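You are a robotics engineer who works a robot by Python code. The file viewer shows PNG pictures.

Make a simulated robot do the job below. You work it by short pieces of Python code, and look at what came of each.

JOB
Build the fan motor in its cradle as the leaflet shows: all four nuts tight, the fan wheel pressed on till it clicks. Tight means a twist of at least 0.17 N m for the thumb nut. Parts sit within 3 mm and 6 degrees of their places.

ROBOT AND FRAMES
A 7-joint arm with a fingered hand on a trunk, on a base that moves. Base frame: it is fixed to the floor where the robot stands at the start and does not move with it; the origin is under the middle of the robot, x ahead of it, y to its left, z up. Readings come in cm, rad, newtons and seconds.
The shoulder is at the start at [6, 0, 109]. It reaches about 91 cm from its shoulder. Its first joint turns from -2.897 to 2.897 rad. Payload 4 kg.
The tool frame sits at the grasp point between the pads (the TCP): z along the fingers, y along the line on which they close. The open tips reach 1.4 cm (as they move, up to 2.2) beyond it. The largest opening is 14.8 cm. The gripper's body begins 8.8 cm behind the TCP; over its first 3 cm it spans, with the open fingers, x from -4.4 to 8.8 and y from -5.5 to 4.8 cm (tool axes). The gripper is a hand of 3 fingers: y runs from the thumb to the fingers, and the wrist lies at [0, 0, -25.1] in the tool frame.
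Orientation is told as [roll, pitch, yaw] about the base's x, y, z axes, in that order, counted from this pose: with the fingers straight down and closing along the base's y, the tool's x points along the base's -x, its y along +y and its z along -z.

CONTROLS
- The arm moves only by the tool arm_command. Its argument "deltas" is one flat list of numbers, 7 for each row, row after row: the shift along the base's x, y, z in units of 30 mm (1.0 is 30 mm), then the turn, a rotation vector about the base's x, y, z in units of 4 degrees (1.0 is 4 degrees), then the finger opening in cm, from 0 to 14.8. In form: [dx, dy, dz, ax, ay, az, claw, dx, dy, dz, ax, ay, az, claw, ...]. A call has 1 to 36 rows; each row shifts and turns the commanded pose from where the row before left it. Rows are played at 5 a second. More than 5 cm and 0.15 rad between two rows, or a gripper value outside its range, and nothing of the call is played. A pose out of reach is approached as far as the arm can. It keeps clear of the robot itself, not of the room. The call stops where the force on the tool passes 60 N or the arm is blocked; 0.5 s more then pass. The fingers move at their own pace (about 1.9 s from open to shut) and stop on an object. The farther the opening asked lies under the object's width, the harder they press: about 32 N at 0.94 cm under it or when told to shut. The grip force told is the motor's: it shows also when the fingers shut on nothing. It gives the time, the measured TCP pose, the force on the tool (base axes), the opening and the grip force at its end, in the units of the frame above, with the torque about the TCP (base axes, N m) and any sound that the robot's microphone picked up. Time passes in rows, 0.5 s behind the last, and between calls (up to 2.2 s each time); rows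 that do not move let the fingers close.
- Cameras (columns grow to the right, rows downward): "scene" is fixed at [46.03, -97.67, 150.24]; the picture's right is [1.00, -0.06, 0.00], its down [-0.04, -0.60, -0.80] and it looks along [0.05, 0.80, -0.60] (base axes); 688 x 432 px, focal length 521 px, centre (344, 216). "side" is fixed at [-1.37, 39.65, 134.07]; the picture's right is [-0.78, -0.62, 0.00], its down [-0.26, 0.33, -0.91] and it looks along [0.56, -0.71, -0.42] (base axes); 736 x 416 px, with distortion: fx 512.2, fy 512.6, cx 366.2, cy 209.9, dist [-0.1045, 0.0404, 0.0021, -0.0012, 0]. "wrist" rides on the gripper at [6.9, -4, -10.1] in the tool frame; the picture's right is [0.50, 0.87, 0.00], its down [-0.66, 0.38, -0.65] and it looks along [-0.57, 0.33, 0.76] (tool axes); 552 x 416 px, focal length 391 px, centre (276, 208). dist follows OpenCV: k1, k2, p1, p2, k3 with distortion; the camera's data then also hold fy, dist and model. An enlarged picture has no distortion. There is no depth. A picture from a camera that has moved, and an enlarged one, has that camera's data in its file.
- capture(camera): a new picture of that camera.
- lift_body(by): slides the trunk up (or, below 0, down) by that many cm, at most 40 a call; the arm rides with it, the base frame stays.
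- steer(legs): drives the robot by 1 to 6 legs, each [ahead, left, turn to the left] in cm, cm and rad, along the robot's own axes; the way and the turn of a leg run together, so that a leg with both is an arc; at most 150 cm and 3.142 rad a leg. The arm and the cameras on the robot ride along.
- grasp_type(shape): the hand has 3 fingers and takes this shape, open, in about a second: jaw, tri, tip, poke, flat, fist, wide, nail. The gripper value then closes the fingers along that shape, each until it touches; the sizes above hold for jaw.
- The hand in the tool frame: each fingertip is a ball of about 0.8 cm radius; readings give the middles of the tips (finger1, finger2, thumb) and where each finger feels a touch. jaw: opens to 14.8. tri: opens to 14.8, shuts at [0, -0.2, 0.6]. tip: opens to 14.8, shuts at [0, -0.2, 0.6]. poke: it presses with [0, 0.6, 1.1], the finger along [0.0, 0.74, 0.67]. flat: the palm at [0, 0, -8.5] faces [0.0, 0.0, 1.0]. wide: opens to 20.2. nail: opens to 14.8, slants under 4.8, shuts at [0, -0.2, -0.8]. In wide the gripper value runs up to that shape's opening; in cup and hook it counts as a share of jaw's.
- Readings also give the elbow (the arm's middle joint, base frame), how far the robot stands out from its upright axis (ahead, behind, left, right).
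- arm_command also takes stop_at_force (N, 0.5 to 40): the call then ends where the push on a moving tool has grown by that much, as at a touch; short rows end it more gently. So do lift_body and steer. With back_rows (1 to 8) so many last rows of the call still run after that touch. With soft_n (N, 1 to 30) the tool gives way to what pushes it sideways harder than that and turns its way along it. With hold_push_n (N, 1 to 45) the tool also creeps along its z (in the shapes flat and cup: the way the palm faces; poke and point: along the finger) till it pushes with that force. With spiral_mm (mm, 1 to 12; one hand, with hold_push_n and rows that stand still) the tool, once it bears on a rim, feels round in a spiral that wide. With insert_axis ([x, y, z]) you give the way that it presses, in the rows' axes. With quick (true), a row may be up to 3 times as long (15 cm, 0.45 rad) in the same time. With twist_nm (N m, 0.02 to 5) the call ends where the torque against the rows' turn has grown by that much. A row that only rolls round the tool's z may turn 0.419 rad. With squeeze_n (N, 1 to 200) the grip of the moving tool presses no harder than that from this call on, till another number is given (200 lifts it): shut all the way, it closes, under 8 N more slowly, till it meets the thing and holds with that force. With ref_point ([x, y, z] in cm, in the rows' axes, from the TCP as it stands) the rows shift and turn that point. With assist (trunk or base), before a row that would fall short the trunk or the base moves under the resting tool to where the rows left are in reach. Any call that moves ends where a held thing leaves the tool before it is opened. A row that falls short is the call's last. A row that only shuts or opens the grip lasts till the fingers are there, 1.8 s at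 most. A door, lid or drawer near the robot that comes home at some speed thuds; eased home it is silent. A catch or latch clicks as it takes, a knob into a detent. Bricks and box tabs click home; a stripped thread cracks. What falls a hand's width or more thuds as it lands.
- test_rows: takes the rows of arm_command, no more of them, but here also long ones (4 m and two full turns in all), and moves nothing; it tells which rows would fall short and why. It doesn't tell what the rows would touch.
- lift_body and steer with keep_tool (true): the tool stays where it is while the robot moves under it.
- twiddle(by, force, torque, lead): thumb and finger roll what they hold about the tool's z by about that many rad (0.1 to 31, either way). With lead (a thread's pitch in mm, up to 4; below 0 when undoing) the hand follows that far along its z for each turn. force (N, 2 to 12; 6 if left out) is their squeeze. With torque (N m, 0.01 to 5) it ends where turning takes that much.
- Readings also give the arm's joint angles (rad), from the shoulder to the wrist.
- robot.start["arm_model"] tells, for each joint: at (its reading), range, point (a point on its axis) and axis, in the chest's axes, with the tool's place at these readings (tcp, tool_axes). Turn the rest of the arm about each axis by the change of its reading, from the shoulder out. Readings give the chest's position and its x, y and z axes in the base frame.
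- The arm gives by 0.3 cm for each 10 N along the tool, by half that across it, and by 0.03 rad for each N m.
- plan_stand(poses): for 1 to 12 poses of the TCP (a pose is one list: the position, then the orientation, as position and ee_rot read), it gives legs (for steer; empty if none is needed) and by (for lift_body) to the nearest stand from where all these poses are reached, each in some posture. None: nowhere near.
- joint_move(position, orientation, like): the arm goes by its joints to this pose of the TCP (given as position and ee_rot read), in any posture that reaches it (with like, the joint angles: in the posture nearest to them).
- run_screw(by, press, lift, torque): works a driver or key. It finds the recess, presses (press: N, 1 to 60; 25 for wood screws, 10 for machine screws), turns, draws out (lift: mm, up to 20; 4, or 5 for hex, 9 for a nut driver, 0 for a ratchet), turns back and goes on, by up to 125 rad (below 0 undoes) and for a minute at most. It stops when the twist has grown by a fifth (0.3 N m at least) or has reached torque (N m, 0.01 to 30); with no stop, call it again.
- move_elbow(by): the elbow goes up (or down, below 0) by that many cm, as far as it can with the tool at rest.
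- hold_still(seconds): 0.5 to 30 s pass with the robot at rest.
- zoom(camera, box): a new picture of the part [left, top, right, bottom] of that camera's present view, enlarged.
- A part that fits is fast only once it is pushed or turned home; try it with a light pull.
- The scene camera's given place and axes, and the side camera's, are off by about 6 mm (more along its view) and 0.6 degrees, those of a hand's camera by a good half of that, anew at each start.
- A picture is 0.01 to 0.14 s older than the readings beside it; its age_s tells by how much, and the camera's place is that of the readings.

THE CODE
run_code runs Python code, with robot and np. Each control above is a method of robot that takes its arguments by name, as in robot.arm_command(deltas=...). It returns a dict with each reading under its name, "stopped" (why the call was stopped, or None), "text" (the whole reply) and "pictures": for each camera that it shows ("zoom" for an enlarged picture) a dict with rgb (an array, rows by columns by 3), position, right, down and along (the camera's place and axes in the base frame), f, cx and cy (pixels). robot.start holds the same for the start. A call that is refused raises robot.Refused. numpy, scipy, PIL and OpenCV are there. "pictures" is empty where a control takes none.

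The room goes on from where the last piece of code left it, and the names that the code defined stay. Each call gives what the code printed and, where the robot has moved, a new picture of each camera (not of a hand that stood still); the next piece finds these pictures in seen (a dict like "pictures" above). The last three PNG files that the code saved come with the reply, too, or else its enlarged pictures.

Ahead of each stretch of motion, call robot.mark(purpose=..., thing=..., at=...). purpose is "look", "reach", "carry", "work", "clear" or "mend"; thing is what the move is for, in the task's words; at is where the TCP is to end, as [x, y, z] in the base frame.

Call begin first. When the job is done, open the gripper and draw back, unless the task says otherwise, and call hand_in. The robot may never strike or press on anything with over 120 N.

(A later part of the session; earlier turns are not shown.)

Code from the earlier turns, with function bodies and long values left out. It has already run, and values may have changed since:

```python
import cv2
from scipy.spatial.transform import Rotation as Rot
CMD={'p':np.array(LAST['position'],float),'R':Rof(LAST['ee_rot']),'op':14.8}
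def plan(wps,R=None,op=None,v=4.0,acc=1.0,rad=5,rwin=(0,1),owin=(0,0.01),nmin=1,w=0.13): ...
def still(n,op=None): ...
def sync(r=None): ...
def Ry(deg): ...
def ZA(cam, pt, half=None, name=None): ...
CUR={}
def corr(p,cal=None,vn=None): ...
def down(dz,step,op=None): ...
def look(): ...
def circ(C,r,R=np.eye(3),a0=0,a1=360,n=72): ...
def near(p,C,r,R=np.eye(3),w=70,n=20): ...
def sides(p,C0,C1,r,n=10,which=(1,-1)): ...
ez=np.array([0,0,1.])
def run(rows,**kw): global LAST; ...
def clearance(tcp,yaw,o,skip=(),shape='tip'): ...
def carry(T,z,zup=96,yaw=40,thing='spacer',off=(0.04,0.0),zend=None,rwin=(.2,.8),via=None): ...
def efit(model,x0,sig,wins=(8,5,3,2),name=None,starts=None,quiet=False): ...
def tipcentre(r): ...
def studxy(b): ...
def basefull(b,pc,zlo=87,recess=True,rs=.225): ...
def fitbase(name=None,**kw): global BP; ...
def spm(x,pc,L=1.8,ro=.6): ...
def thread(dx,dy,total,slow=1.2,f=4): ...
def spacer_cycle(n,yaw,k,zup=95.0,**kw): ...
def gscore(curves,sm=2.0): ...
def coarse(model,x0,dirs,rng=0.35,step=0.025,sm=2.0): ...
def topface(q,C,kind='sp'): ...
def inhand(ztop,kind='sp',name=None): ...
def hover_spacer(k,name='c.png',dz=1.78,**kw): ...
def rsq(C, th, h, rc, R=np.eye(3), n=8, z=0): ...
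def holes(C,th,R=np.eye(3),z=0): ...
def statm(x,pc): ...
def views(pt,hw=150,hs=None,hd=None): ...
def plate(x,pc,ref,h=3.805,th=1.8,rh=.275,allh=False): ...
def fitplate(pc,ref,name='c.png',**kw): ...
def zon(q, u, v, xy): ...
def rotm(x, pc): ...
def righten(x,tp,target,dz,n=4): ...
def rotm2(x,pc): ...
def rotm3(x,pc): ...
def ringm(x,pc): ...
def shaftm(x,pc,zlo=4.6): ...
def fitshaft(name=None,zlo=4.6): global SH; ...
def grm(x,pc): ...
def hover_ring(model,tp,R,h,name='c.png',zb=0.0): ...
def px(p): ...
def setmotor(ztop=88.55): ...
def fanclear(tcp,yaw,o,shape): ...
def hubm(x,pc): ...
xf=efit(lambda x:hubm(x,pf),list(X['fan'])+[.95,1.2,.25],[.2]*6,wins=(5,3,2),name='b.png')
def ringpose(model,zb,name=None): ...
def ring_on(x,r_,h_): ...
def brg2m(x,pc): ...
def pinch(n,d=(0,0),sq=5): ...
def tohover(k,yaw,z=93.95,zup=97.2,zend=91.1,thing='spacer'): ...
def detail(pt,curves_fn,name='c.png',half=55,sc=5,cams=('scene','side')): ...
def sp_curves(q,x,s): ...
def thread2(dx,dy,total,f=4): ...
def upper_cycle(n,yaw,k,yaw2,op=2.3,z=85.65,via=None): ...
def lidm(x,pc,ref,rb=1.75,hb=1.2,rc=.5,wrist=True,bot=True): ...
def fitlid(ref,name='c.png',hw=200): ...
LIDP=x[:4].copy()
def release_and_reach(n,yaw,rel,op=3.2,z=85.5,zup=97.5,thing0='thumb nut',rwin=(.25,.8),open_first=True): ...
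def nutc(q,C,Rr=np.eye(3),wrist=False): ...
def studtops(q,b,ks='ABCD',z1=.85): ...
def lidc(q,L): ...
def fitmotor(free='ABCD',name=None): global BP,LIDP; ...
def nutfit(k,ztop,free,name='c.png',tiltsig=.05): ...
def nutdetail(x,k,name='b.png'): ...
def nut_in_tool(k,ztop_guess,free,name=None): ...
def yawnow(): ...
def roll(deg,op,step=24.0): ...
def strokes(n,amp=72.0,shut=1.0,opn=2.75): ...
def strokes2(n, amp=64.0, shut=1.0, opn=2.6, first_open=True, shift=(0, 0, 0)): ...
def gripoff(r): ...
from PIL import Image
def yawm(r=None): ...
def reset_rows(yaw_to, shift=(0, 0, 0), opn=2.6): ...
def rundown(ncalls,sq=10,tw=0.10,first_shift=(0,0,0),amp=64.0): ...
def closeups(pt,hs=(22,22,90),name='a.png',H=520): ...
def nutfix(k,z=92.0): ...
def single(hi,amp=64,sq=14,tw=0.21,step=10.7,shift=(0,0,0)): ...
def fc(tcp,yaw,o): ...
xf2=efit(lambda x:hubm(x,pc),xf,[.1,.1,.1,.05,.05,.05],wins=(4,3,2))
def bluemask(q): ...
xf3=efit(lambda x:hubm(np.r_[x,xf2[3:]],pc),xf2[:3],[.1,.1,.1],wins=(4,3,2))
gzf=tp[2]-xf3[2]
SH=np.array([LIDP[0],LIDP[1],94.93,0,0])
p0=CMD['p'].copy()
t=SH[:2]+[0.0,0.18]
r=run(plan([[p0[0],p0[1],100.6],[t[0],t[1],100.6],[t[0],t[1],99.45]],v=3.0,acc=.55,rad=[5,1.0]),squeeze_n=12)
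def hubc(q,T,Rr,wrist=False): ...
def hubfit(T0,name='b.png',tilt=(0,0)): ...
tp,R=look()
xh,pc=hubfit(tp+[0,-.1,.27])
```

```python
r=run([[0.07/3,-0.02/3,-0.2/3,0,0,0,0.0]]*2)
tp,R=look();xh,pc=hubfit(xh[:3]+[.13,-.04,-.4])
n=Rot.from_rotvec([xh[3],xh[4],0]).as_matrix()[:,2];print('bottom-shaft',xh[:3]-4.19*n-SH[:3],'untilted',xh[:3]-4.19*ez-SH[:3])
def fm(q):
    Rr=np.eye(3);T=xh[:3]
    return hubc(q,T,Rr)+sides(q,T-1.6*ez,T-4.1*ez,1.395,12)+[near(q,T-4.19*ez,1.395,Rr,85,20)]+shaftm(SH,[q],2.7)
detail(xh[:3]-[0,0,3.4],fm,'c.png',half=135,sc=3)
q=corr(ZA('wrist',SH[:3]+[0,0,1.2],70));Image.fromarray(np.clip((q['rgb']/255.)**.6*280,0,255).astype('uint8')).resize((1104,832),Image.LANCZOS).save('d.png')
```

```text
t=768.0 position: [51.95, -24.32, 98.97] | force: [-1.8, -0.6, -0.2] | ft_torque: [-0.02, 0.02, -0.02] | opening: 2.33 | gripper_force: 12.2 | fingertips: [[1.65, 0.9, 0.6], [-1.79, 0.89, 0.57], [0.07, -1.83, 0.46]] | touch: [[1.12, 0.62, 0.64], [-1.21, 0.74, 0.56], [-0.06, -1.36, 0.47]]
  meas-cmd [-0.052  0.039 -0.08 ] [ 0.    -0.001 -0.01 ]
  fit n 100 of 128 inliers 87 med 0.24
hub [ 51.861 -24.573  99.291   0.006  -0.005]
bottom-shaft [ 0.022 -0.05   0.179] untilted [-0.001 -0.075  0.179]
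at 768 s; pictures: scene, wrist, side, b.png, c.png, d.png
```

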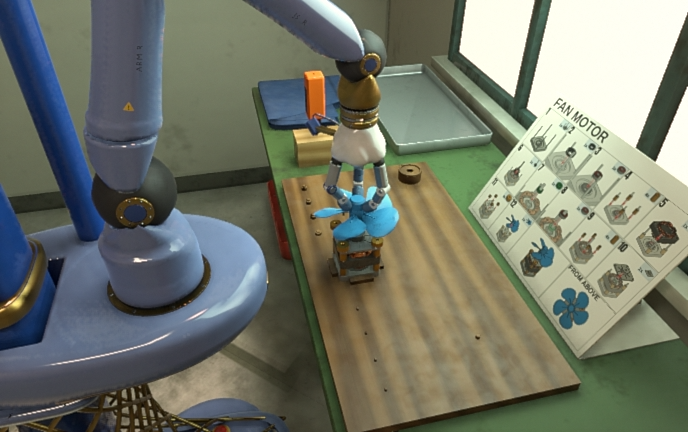

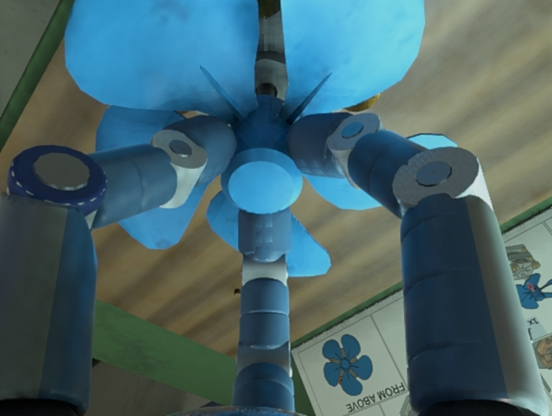

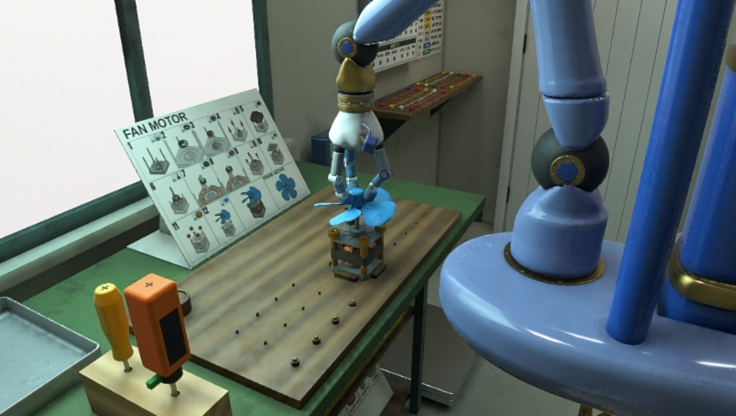

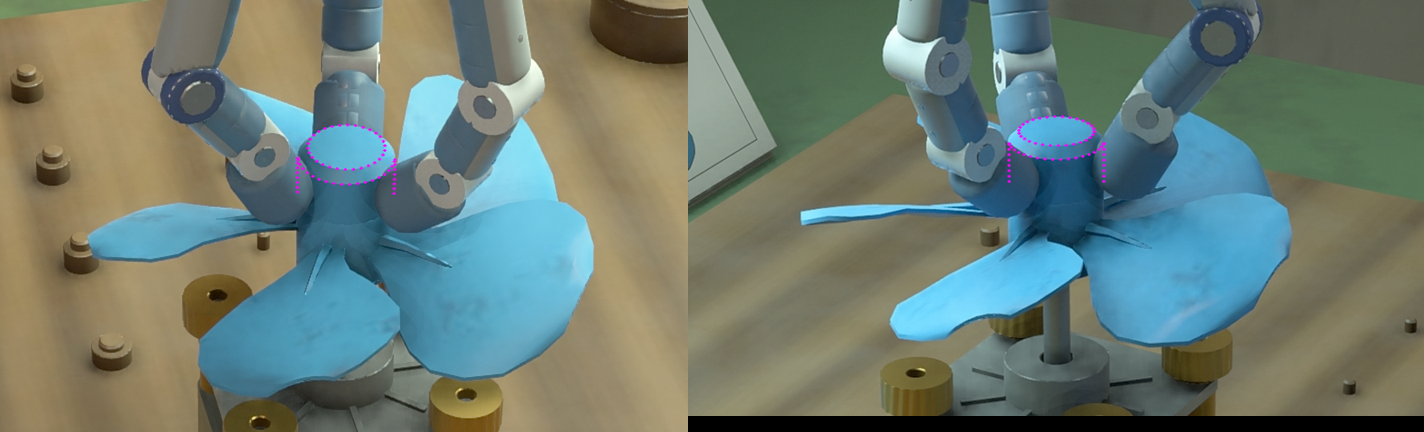

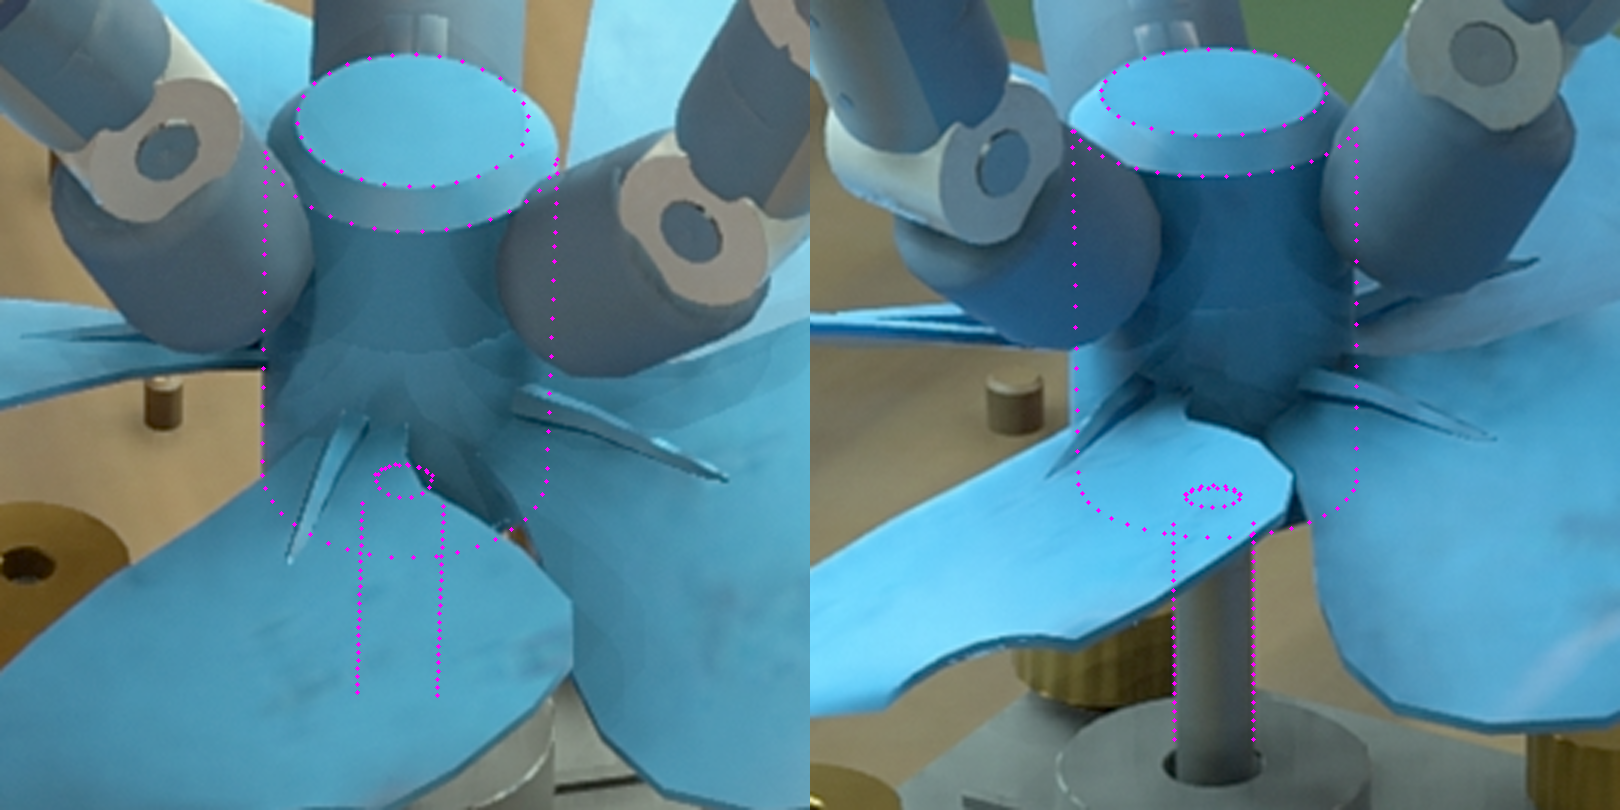

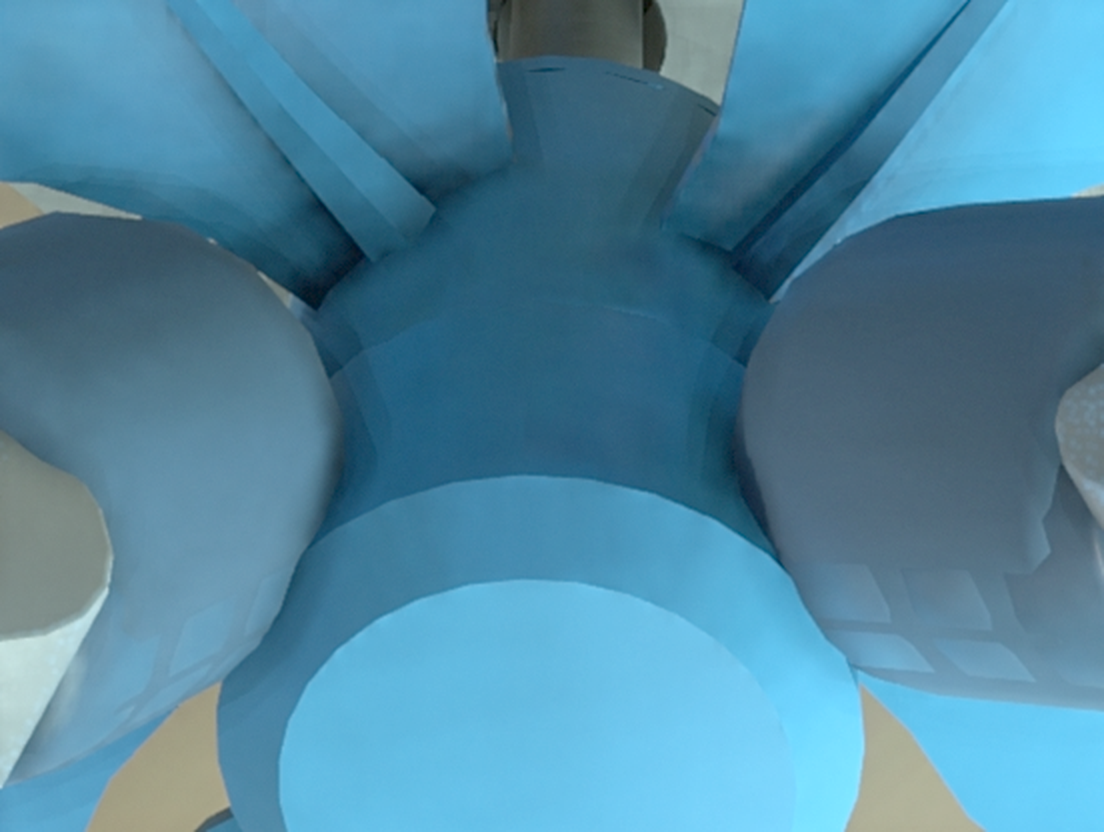

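```python
r=run([[0,0.04/3,-0.12/3,0,0,0,0.0]]+down(0.48,.12)+down(2.1,.15),stop_at_force=5.0);gripoff(r)
tp,R=look();xh,pc=hubfit(tp+[0,-.15,.3])
print('bottom-shaft',xh[:3]-4.19*ez-SH[:3])
```

```text
t=771.1 position: [51.91, -24.41, 97.7] | force: [-0.7, 0.1, 0.4] | ft_torque: [-0.02, 0.03, 0.02] | opening: 2.35 | gripper_force: 12.1 | fingertips: [[1.65, 0.9, 0.6], [-1.79, 0.89, 0.57], [0.07, -1.83, 0.46]] | touch: [[1.12, 0.61, 0.64], [-1.27, 0.61, 0.6], [0.04, -1.49, 0.46]] | heard: snap | stopped in row 13: the force on the tool changed by as much as was asked; the commanded pose now lies on the row's line, as far along as the tool got
  meas-cmd [-0.092 -0.091  1.35 ] [ 0.    -0.001 -0.01 ]
nut-TCP by tips [ 0.093 -0.033] force [-0.7, 0.1, 0.4] tq [-0.02, 0.03, 0.02]
  fit n 98 of 128 inliers 86 med 0.22
hub [ 51.848 -24.488  97.935   0.001  -0.001]
bottom-shaft [-0.014  0.01  -1.176]
at 771 s; pictures: scene, wrist, side, b.png
```

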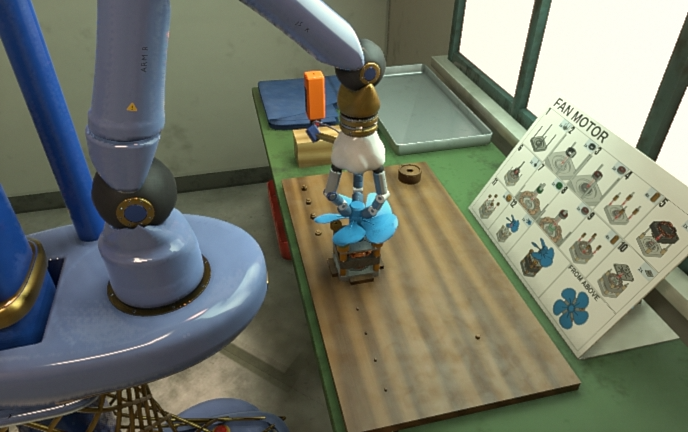

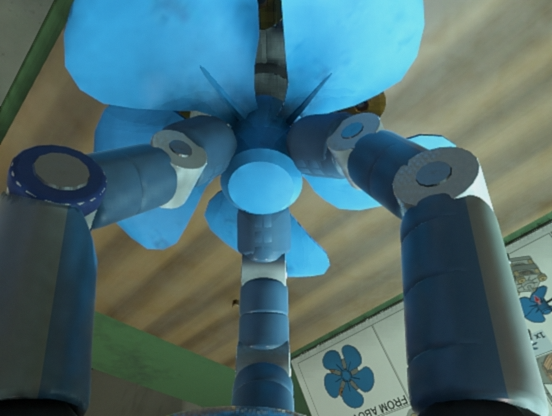

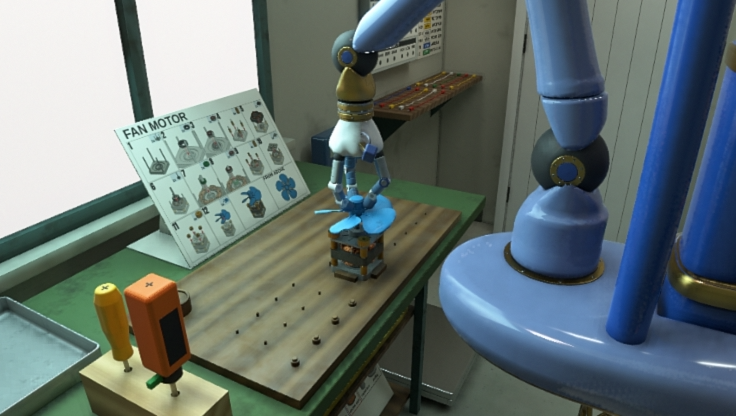

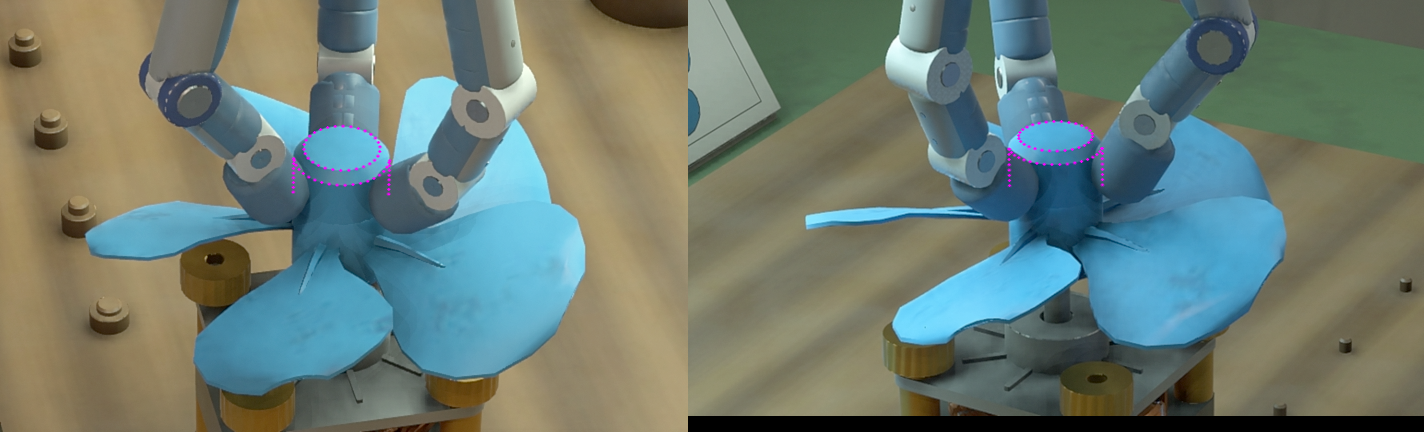

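```python
robot.mark(purpose='work',thing='fan wheel',at=[SH[0],SH[1],97.6])
z0=xh[2]
r=run(down(0.9,.09),stop_at_force=14.0,squeeze_n=16);gripoff(r)
tp,R=look();xh,pc=hubfit(xh[:3])
print('moved',xh[2]-z0,'bottom-shaft',xh[:3]-4.19*ez-SH[:3],'tp',tp)
```

```text
t=773.4 position: [51.95, -24.4, 97.65] | force: [-0.4, -0.4, 2.9] | ft_torque: [-0.04, 0.01, 0.0] | opening: 2.4 | gripper_force: 16.5 | fingertips: [[1.53, 0.87, 0.46], [-1.71, 0.9, 0.49], [0.07, -1.83, 0.46]] | touch: [[1.06, 0.62, 0.5], [-1.23, 0.68, 0.47], [0.03, -1.37, 0.46]] | stopped in row 9: the force on the tool changed by as much as was asked; the commanded pose now lies on the row's line, as far along as the tool got
  meas-cmd [-0.052 -0.081  0.85 ] [-0.001 -0.002 -0.01 ]
nut-TCP by tips [ 0.044 -0.088] force [-0.4, -0.4, 2.9] tq [-0.04, 0.01, 0.0]
  fit n 97 of 128 inliers 88 med 0.17
hub [ 51.895 -24.48   97.931   0.      0.003]
moved -0.0046743000545461655 bottom-shaft [ 0.033  0.018 -1.181] tp [ 51.9   -24.318  97.613]
at 773 s; pictures: scene, wrist, side, b.png
```

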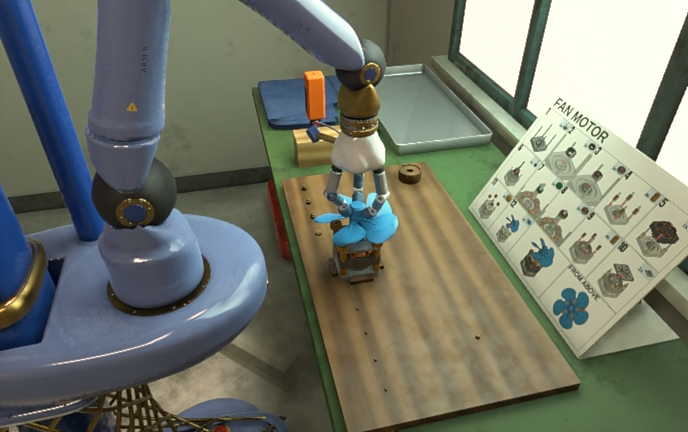

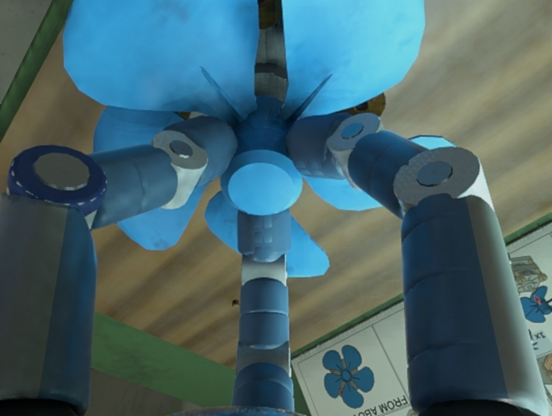

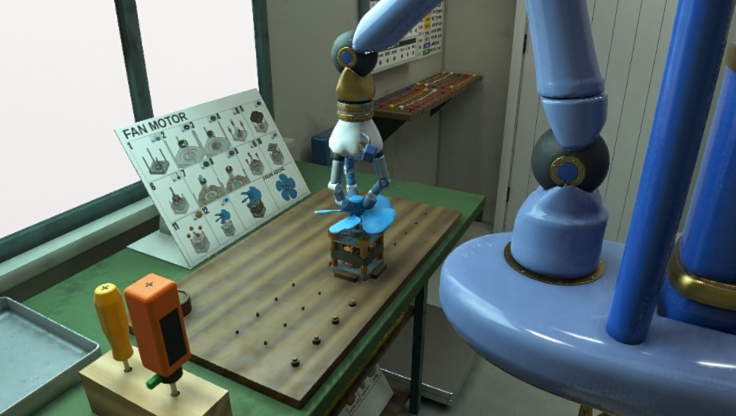

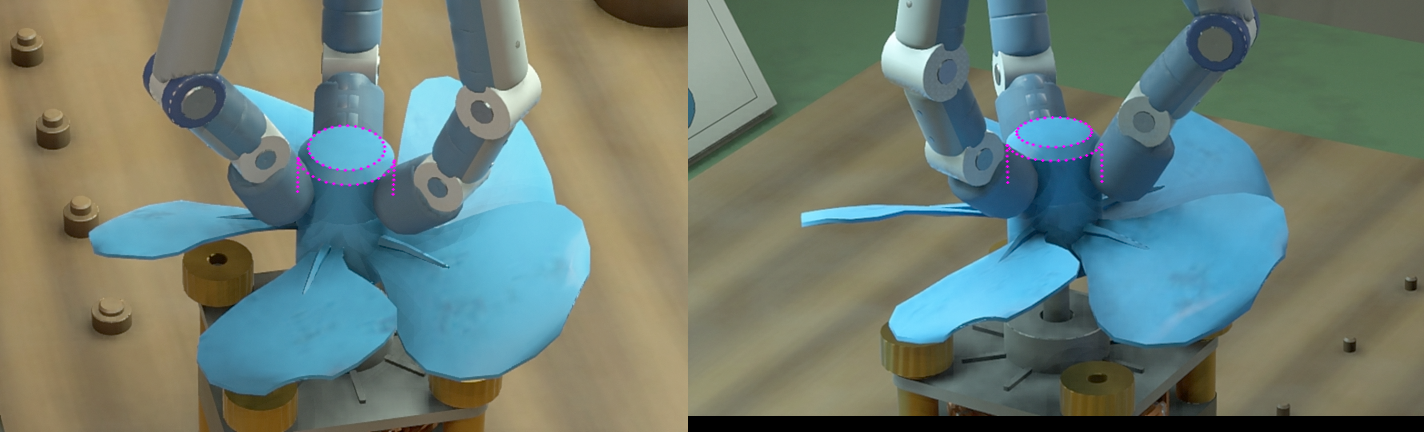

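```python
q=robot.zoom(camera='scene',box=[505,238,575,286])['pictures']['zoom'];a=q['rgb'];print(a.shape)
a=np.clip((a/255.)**.7*300,0,255).astype('uint8');Image.fromarray(a).resize((a.shape[1]*2,a.shape[0]*2),Image.LANCZOS).save('a.png');QL1=q
q=robot.zoom(camera='side',box=[222,178,292,224])['pictures']['zoom'];a=q['rgb'];print(a.shape)
a=np.clip((a/255.)**.7*300,0,255).astype('uint8');Image.fromarray(a).resize((a.shape[1]*2,a.shape[0]*2),Image.LANCZOS).save('b.png');QL2=q
```

```text
(432, 688, 3)
(416, 736, 3)
at 773 s; pictures: a.png, b.png
```

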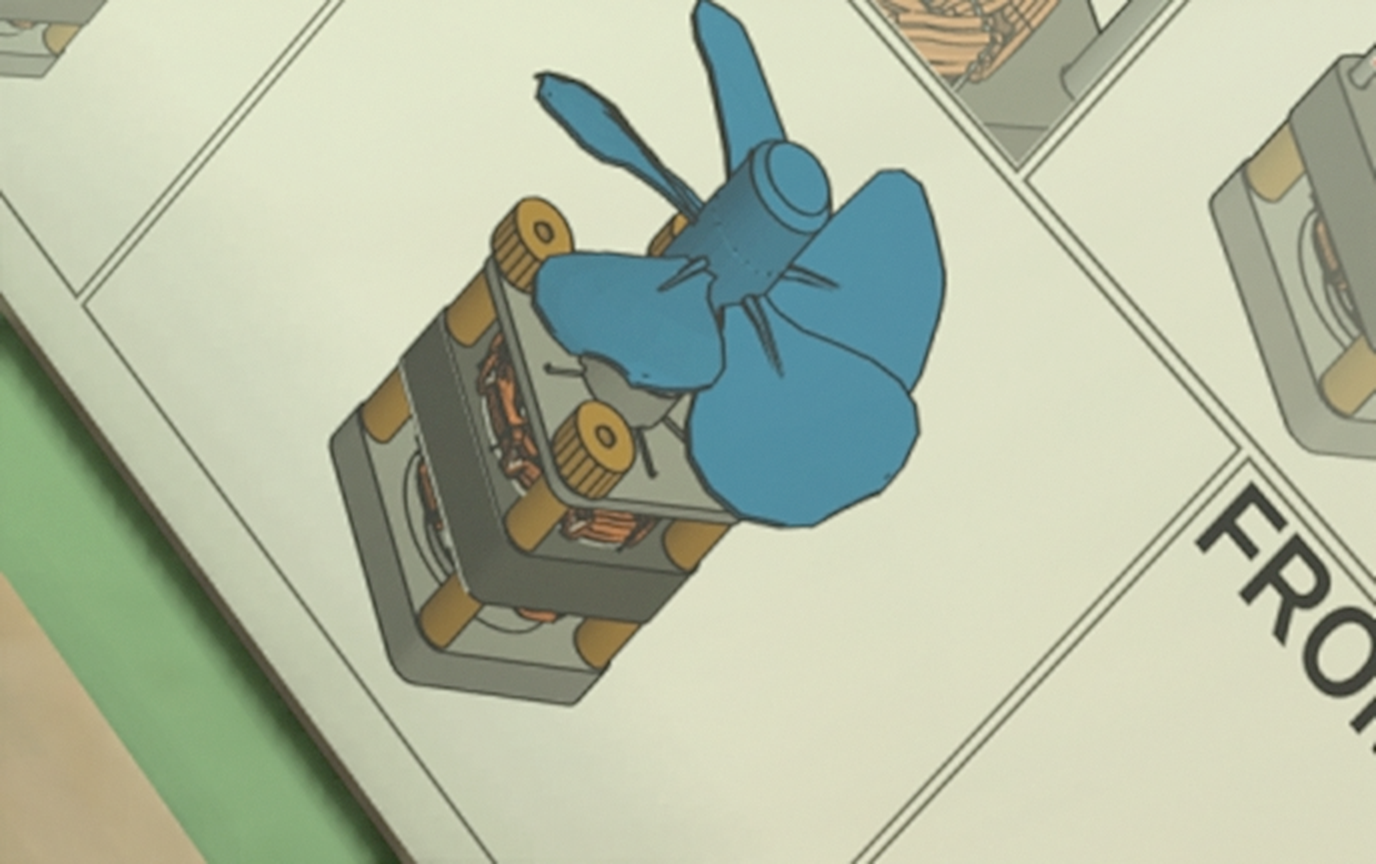

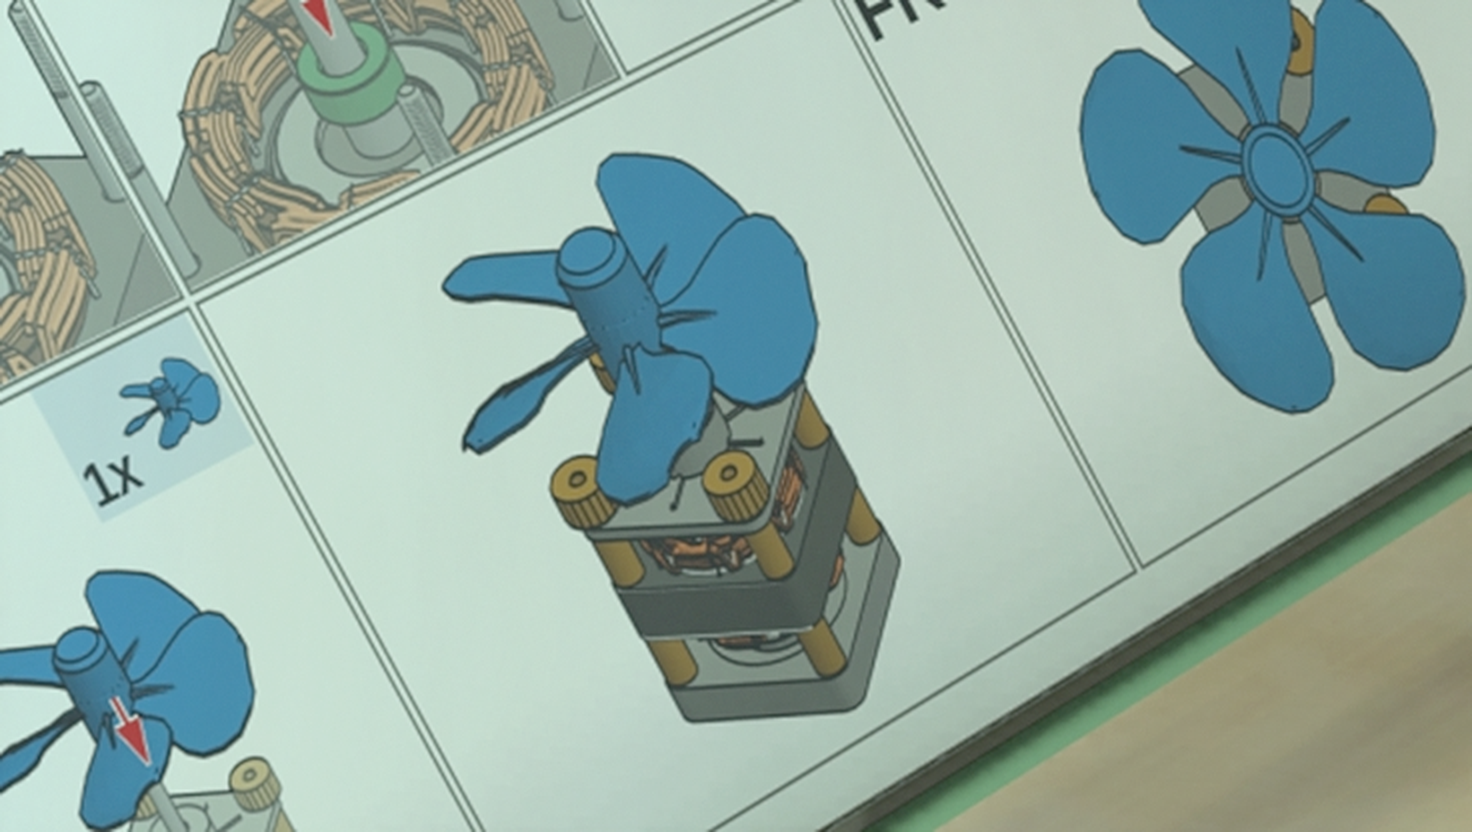

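```python
def L(a,b): return np.cross(np.r_[a,1.],np.r_[b,1.])
def Ix(l,m): p=np.cross(l,m);return p[:2]/p[2]
le,to,ri,bo=L((197,303),(484,830)),L((197,303),(800,0)),L((828,0),(1136,571)),L((1136,571),(712,830))
Hh=cv2.getPerspectiveTransform(np.float32([Ix(le,to),Ix(to,ri),Ix(ri,bo),Ix(bo,le)]),np.float32([[0,0],[1,0],[1,1],[0,1]]))
w=lambda p:(lambda v:v[:2]/v[2])(Hh@np.r_[p,1.])
Fn,Ln,Fu,Ru,Fl,Hb=[w(p) for p in((729,473),(577,479),(776,564),(813,432),(829,662),(589,250))]
print('leaflet hub top above nuts',(((Ln+Fn+Ru-Fu)/2-Hb)[1]/(Fl-Fn)[1])*7.24)
robot.mark(purpose='work',thing='fan wheel',at=[SH[0],SH[1],97.85])
z0=xh[2]
r=run(down(-0.36,.06)+still(2),stop_at_force=6.0);gripoff(r)
tp,R=look();xh,pc=hubfit(xh[:3]);fitmotor('')
print('moved',xh[2]-z0,'tp',tp)
```

```text
leaflet hub top above nuts 6.075780089496675
t=775.2 position: [51.93, -24.41, 97.69] | force: [-0.3, 0.0, -1.8] | mean force: [-0.03, -0.08, -2.59] | ft_torque: [-0.05, -0.01, -0.01] | opening: 2.38 | gripper_force: 16.6 | fingertips: [[1.53, 0.87, 0.46], [-1.71, 0.9, 0.49], [0.07, -1.83, 0.46]] | touch: [[1.13, 0.55, 0.45], [-1.22, 0.59, 0.43], [0.02, -1.48, 0.48]]
  meas-cmd [-0.072 -0.091 -0.32 ] [ 0.    -0.001 -0.01 ]
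nut-TCP by tips [ 0.044 -0.088] force [-0.3, 0.0, -1.8] tq [-0.05, -0.01, -0.01]
  fit n 92 of 128 inliers 84 med 0.23
hub [ 51.866 -24.504  97.94    0.007   0.004]
  fit n 90 of 152 inliers 70 med 0.48
base [ 51.782 -24.444   9.173] lid [ 51.844 -24.462  90.742   8.876]
moved 0.009198631508596122 tp [ 51.882 -24.327  97.654]
at 775 s; pictures: scene, wrist, side, b.png
```

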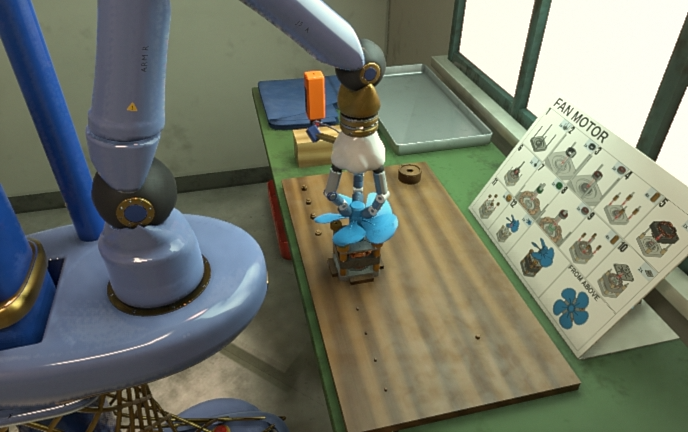

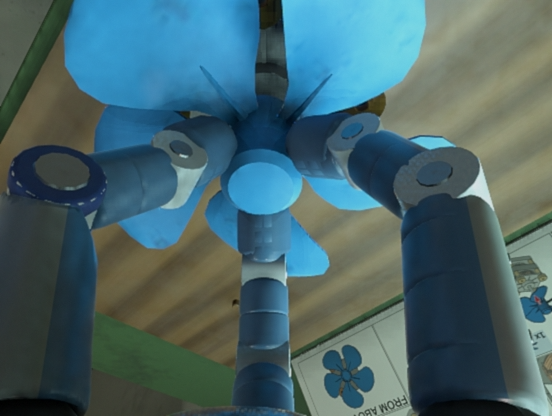

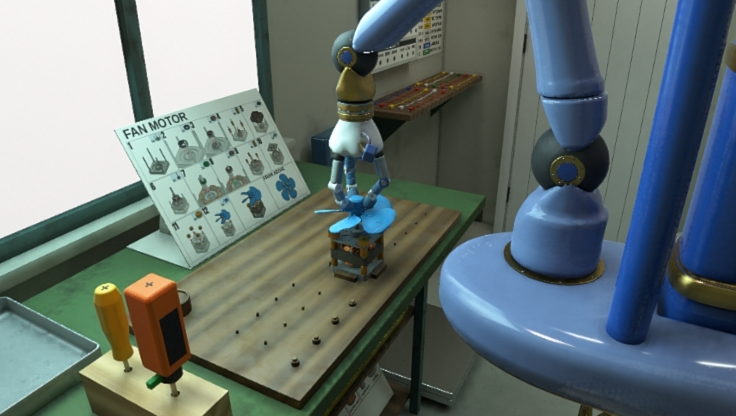

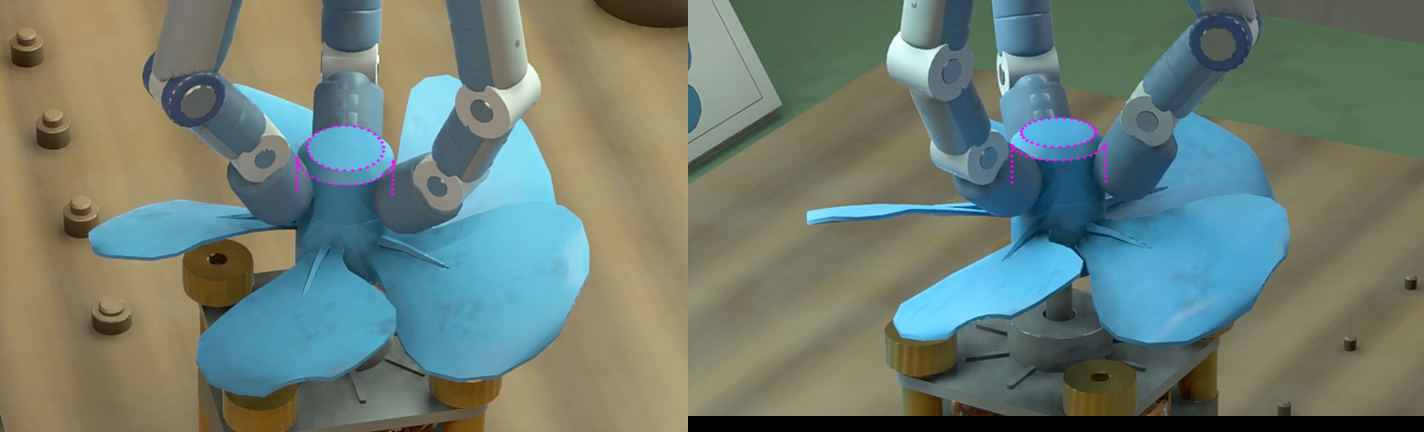

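```python
robot.mark(purpose='clear',thing='fan wheel',at=[46.0,-26.0,111.0])
r=run([[0,0,-0.22/3,0,0,0,0.0],[0,0,0,0,0,0,3.9]])
assert r['opening']>3.2
p0=CMD['p'].copy()
r=run(plan([[p0[0],p0[1],104.5],[46,-26,111]],op=7.0,v=3.0,acc=.7,rad=[3],owin=(.3,.9)))
```

```text
t=776.5 position: [52.03, -24.29, 97.56] | force: [-0.2, -0.7, -0.3] | ft_torque: [0.0, 0.0, -0.01] | opening: 3.84 | gripper_force: 0.0 | fingertips: [[2.29, 1.29, 0.59], [-2.41, 1.34, 0.57], [0.01, -2.74, 0.53]]
  meas-cmd [ 0.028  0.029 -0.23 ] [ 0.    -0.001 -0.01 ]
t=778.8 position: [45.8, -26.05, 110.62] | force: [0.3, -0.3, 0.6] | ft_torque: [0.02, 0.02, -0.04] | opening: 6.96 | gripper_force: 0.2 | fingertips: [[3.67, 2.09, 0.61], [-3.72, 2.13, 0.56], [-0.06, -4.38, 0.62]]
  meas-cmd [-0.2  -0.05 -0.38] [ 0.001 -0.002 -0.01 ]
at 779 s; pictures: scene, wrist, side
```

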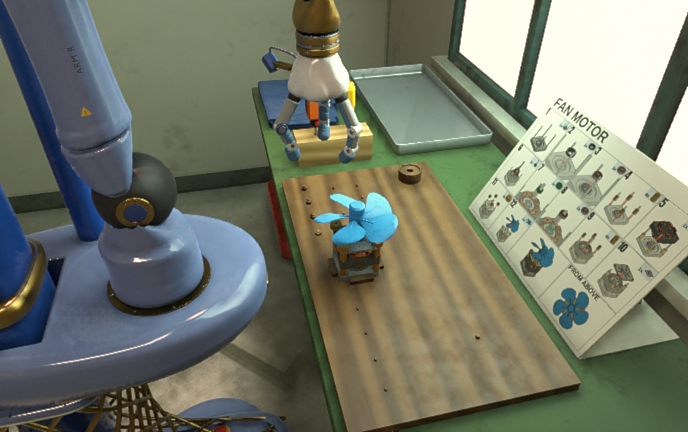

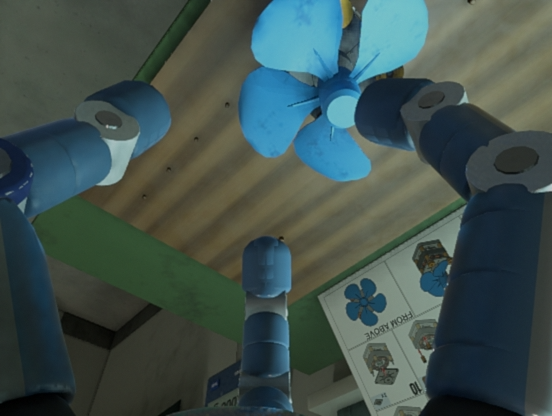

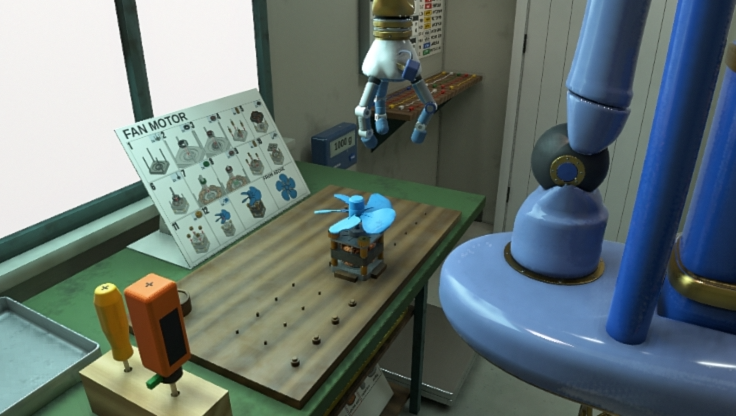

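```python
xh,pc=hubfit(xh[:3],name='b.png');fitmotor('')
for k in 'ACD': nutfix(k)
ims=[]
for cam,h in (('scene',62),('side',62)):
    q=ZA(cam,[51.8,-24.4,90.5],h);a=q['rgb'].astype(float);a=np.clip((a/255)**0.7*255*1.05,0,255).astype('uint8')
    im=Image.fromarray(a);w_=im.height*1.1;im=im.crop((int((im.width-w_)/2),0,int((im.width+w_)/2),im.height));ims.append(im.resize((int(im.width*850/im.height),850),Image.LANCZOS))
o=Image.new('RGB',(sum(i.width for i in ims),850));o.paste(ims[0],(0,0));o.paste(ims[1],(ims[0].width,0));o.save('a.png')
```

```text
fit n 124 of 128 inliers 120 med 0.23
hub [ 51.853 -24.43   97.933   0.007  -0.003]
  fit n 91 of 152 inliers 71 med 0.51
base [ 51.782 -24.444   9.173] lid [ 51.829 -24.468  90.742   9.261]
  fit n 124 of 128 inliers 114 med 0.27
A [ 48.247 -21.914  92.017]
  fit n 54 of 128 inliers 42 med 0.41
C [ 55.336 -27.091  92.032]
  fit n 67 of 128 inliers 49 med 0.45
D [ 49.223 -27.972  91.961]
at 779 s; pictures: b.png, a.png
```

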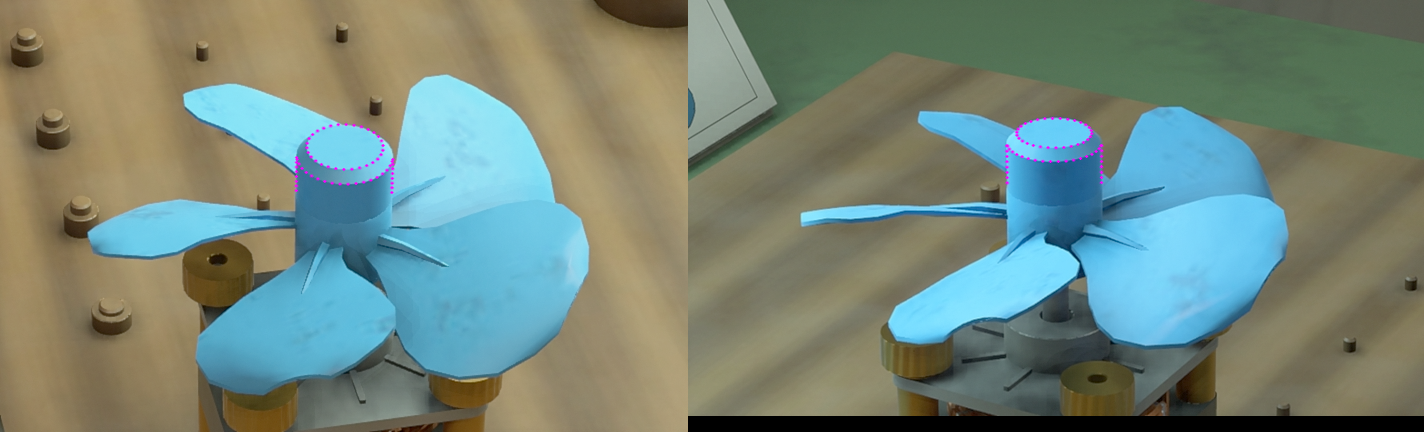

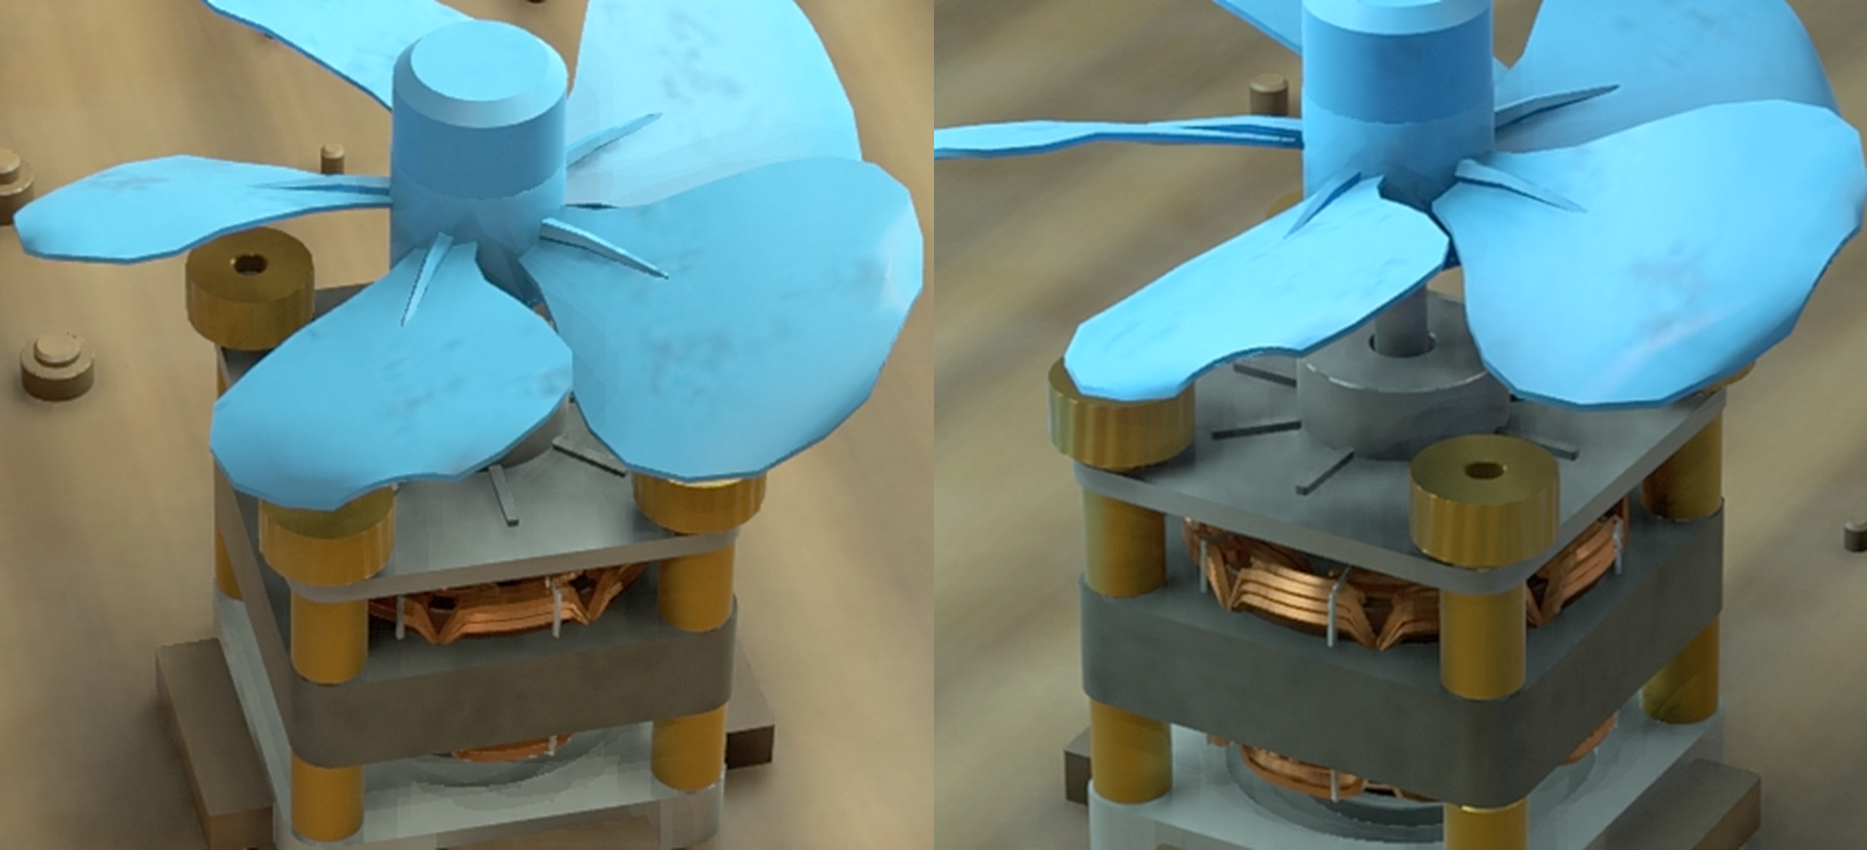

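Request:
hand_in()

```text
Handed in.
```

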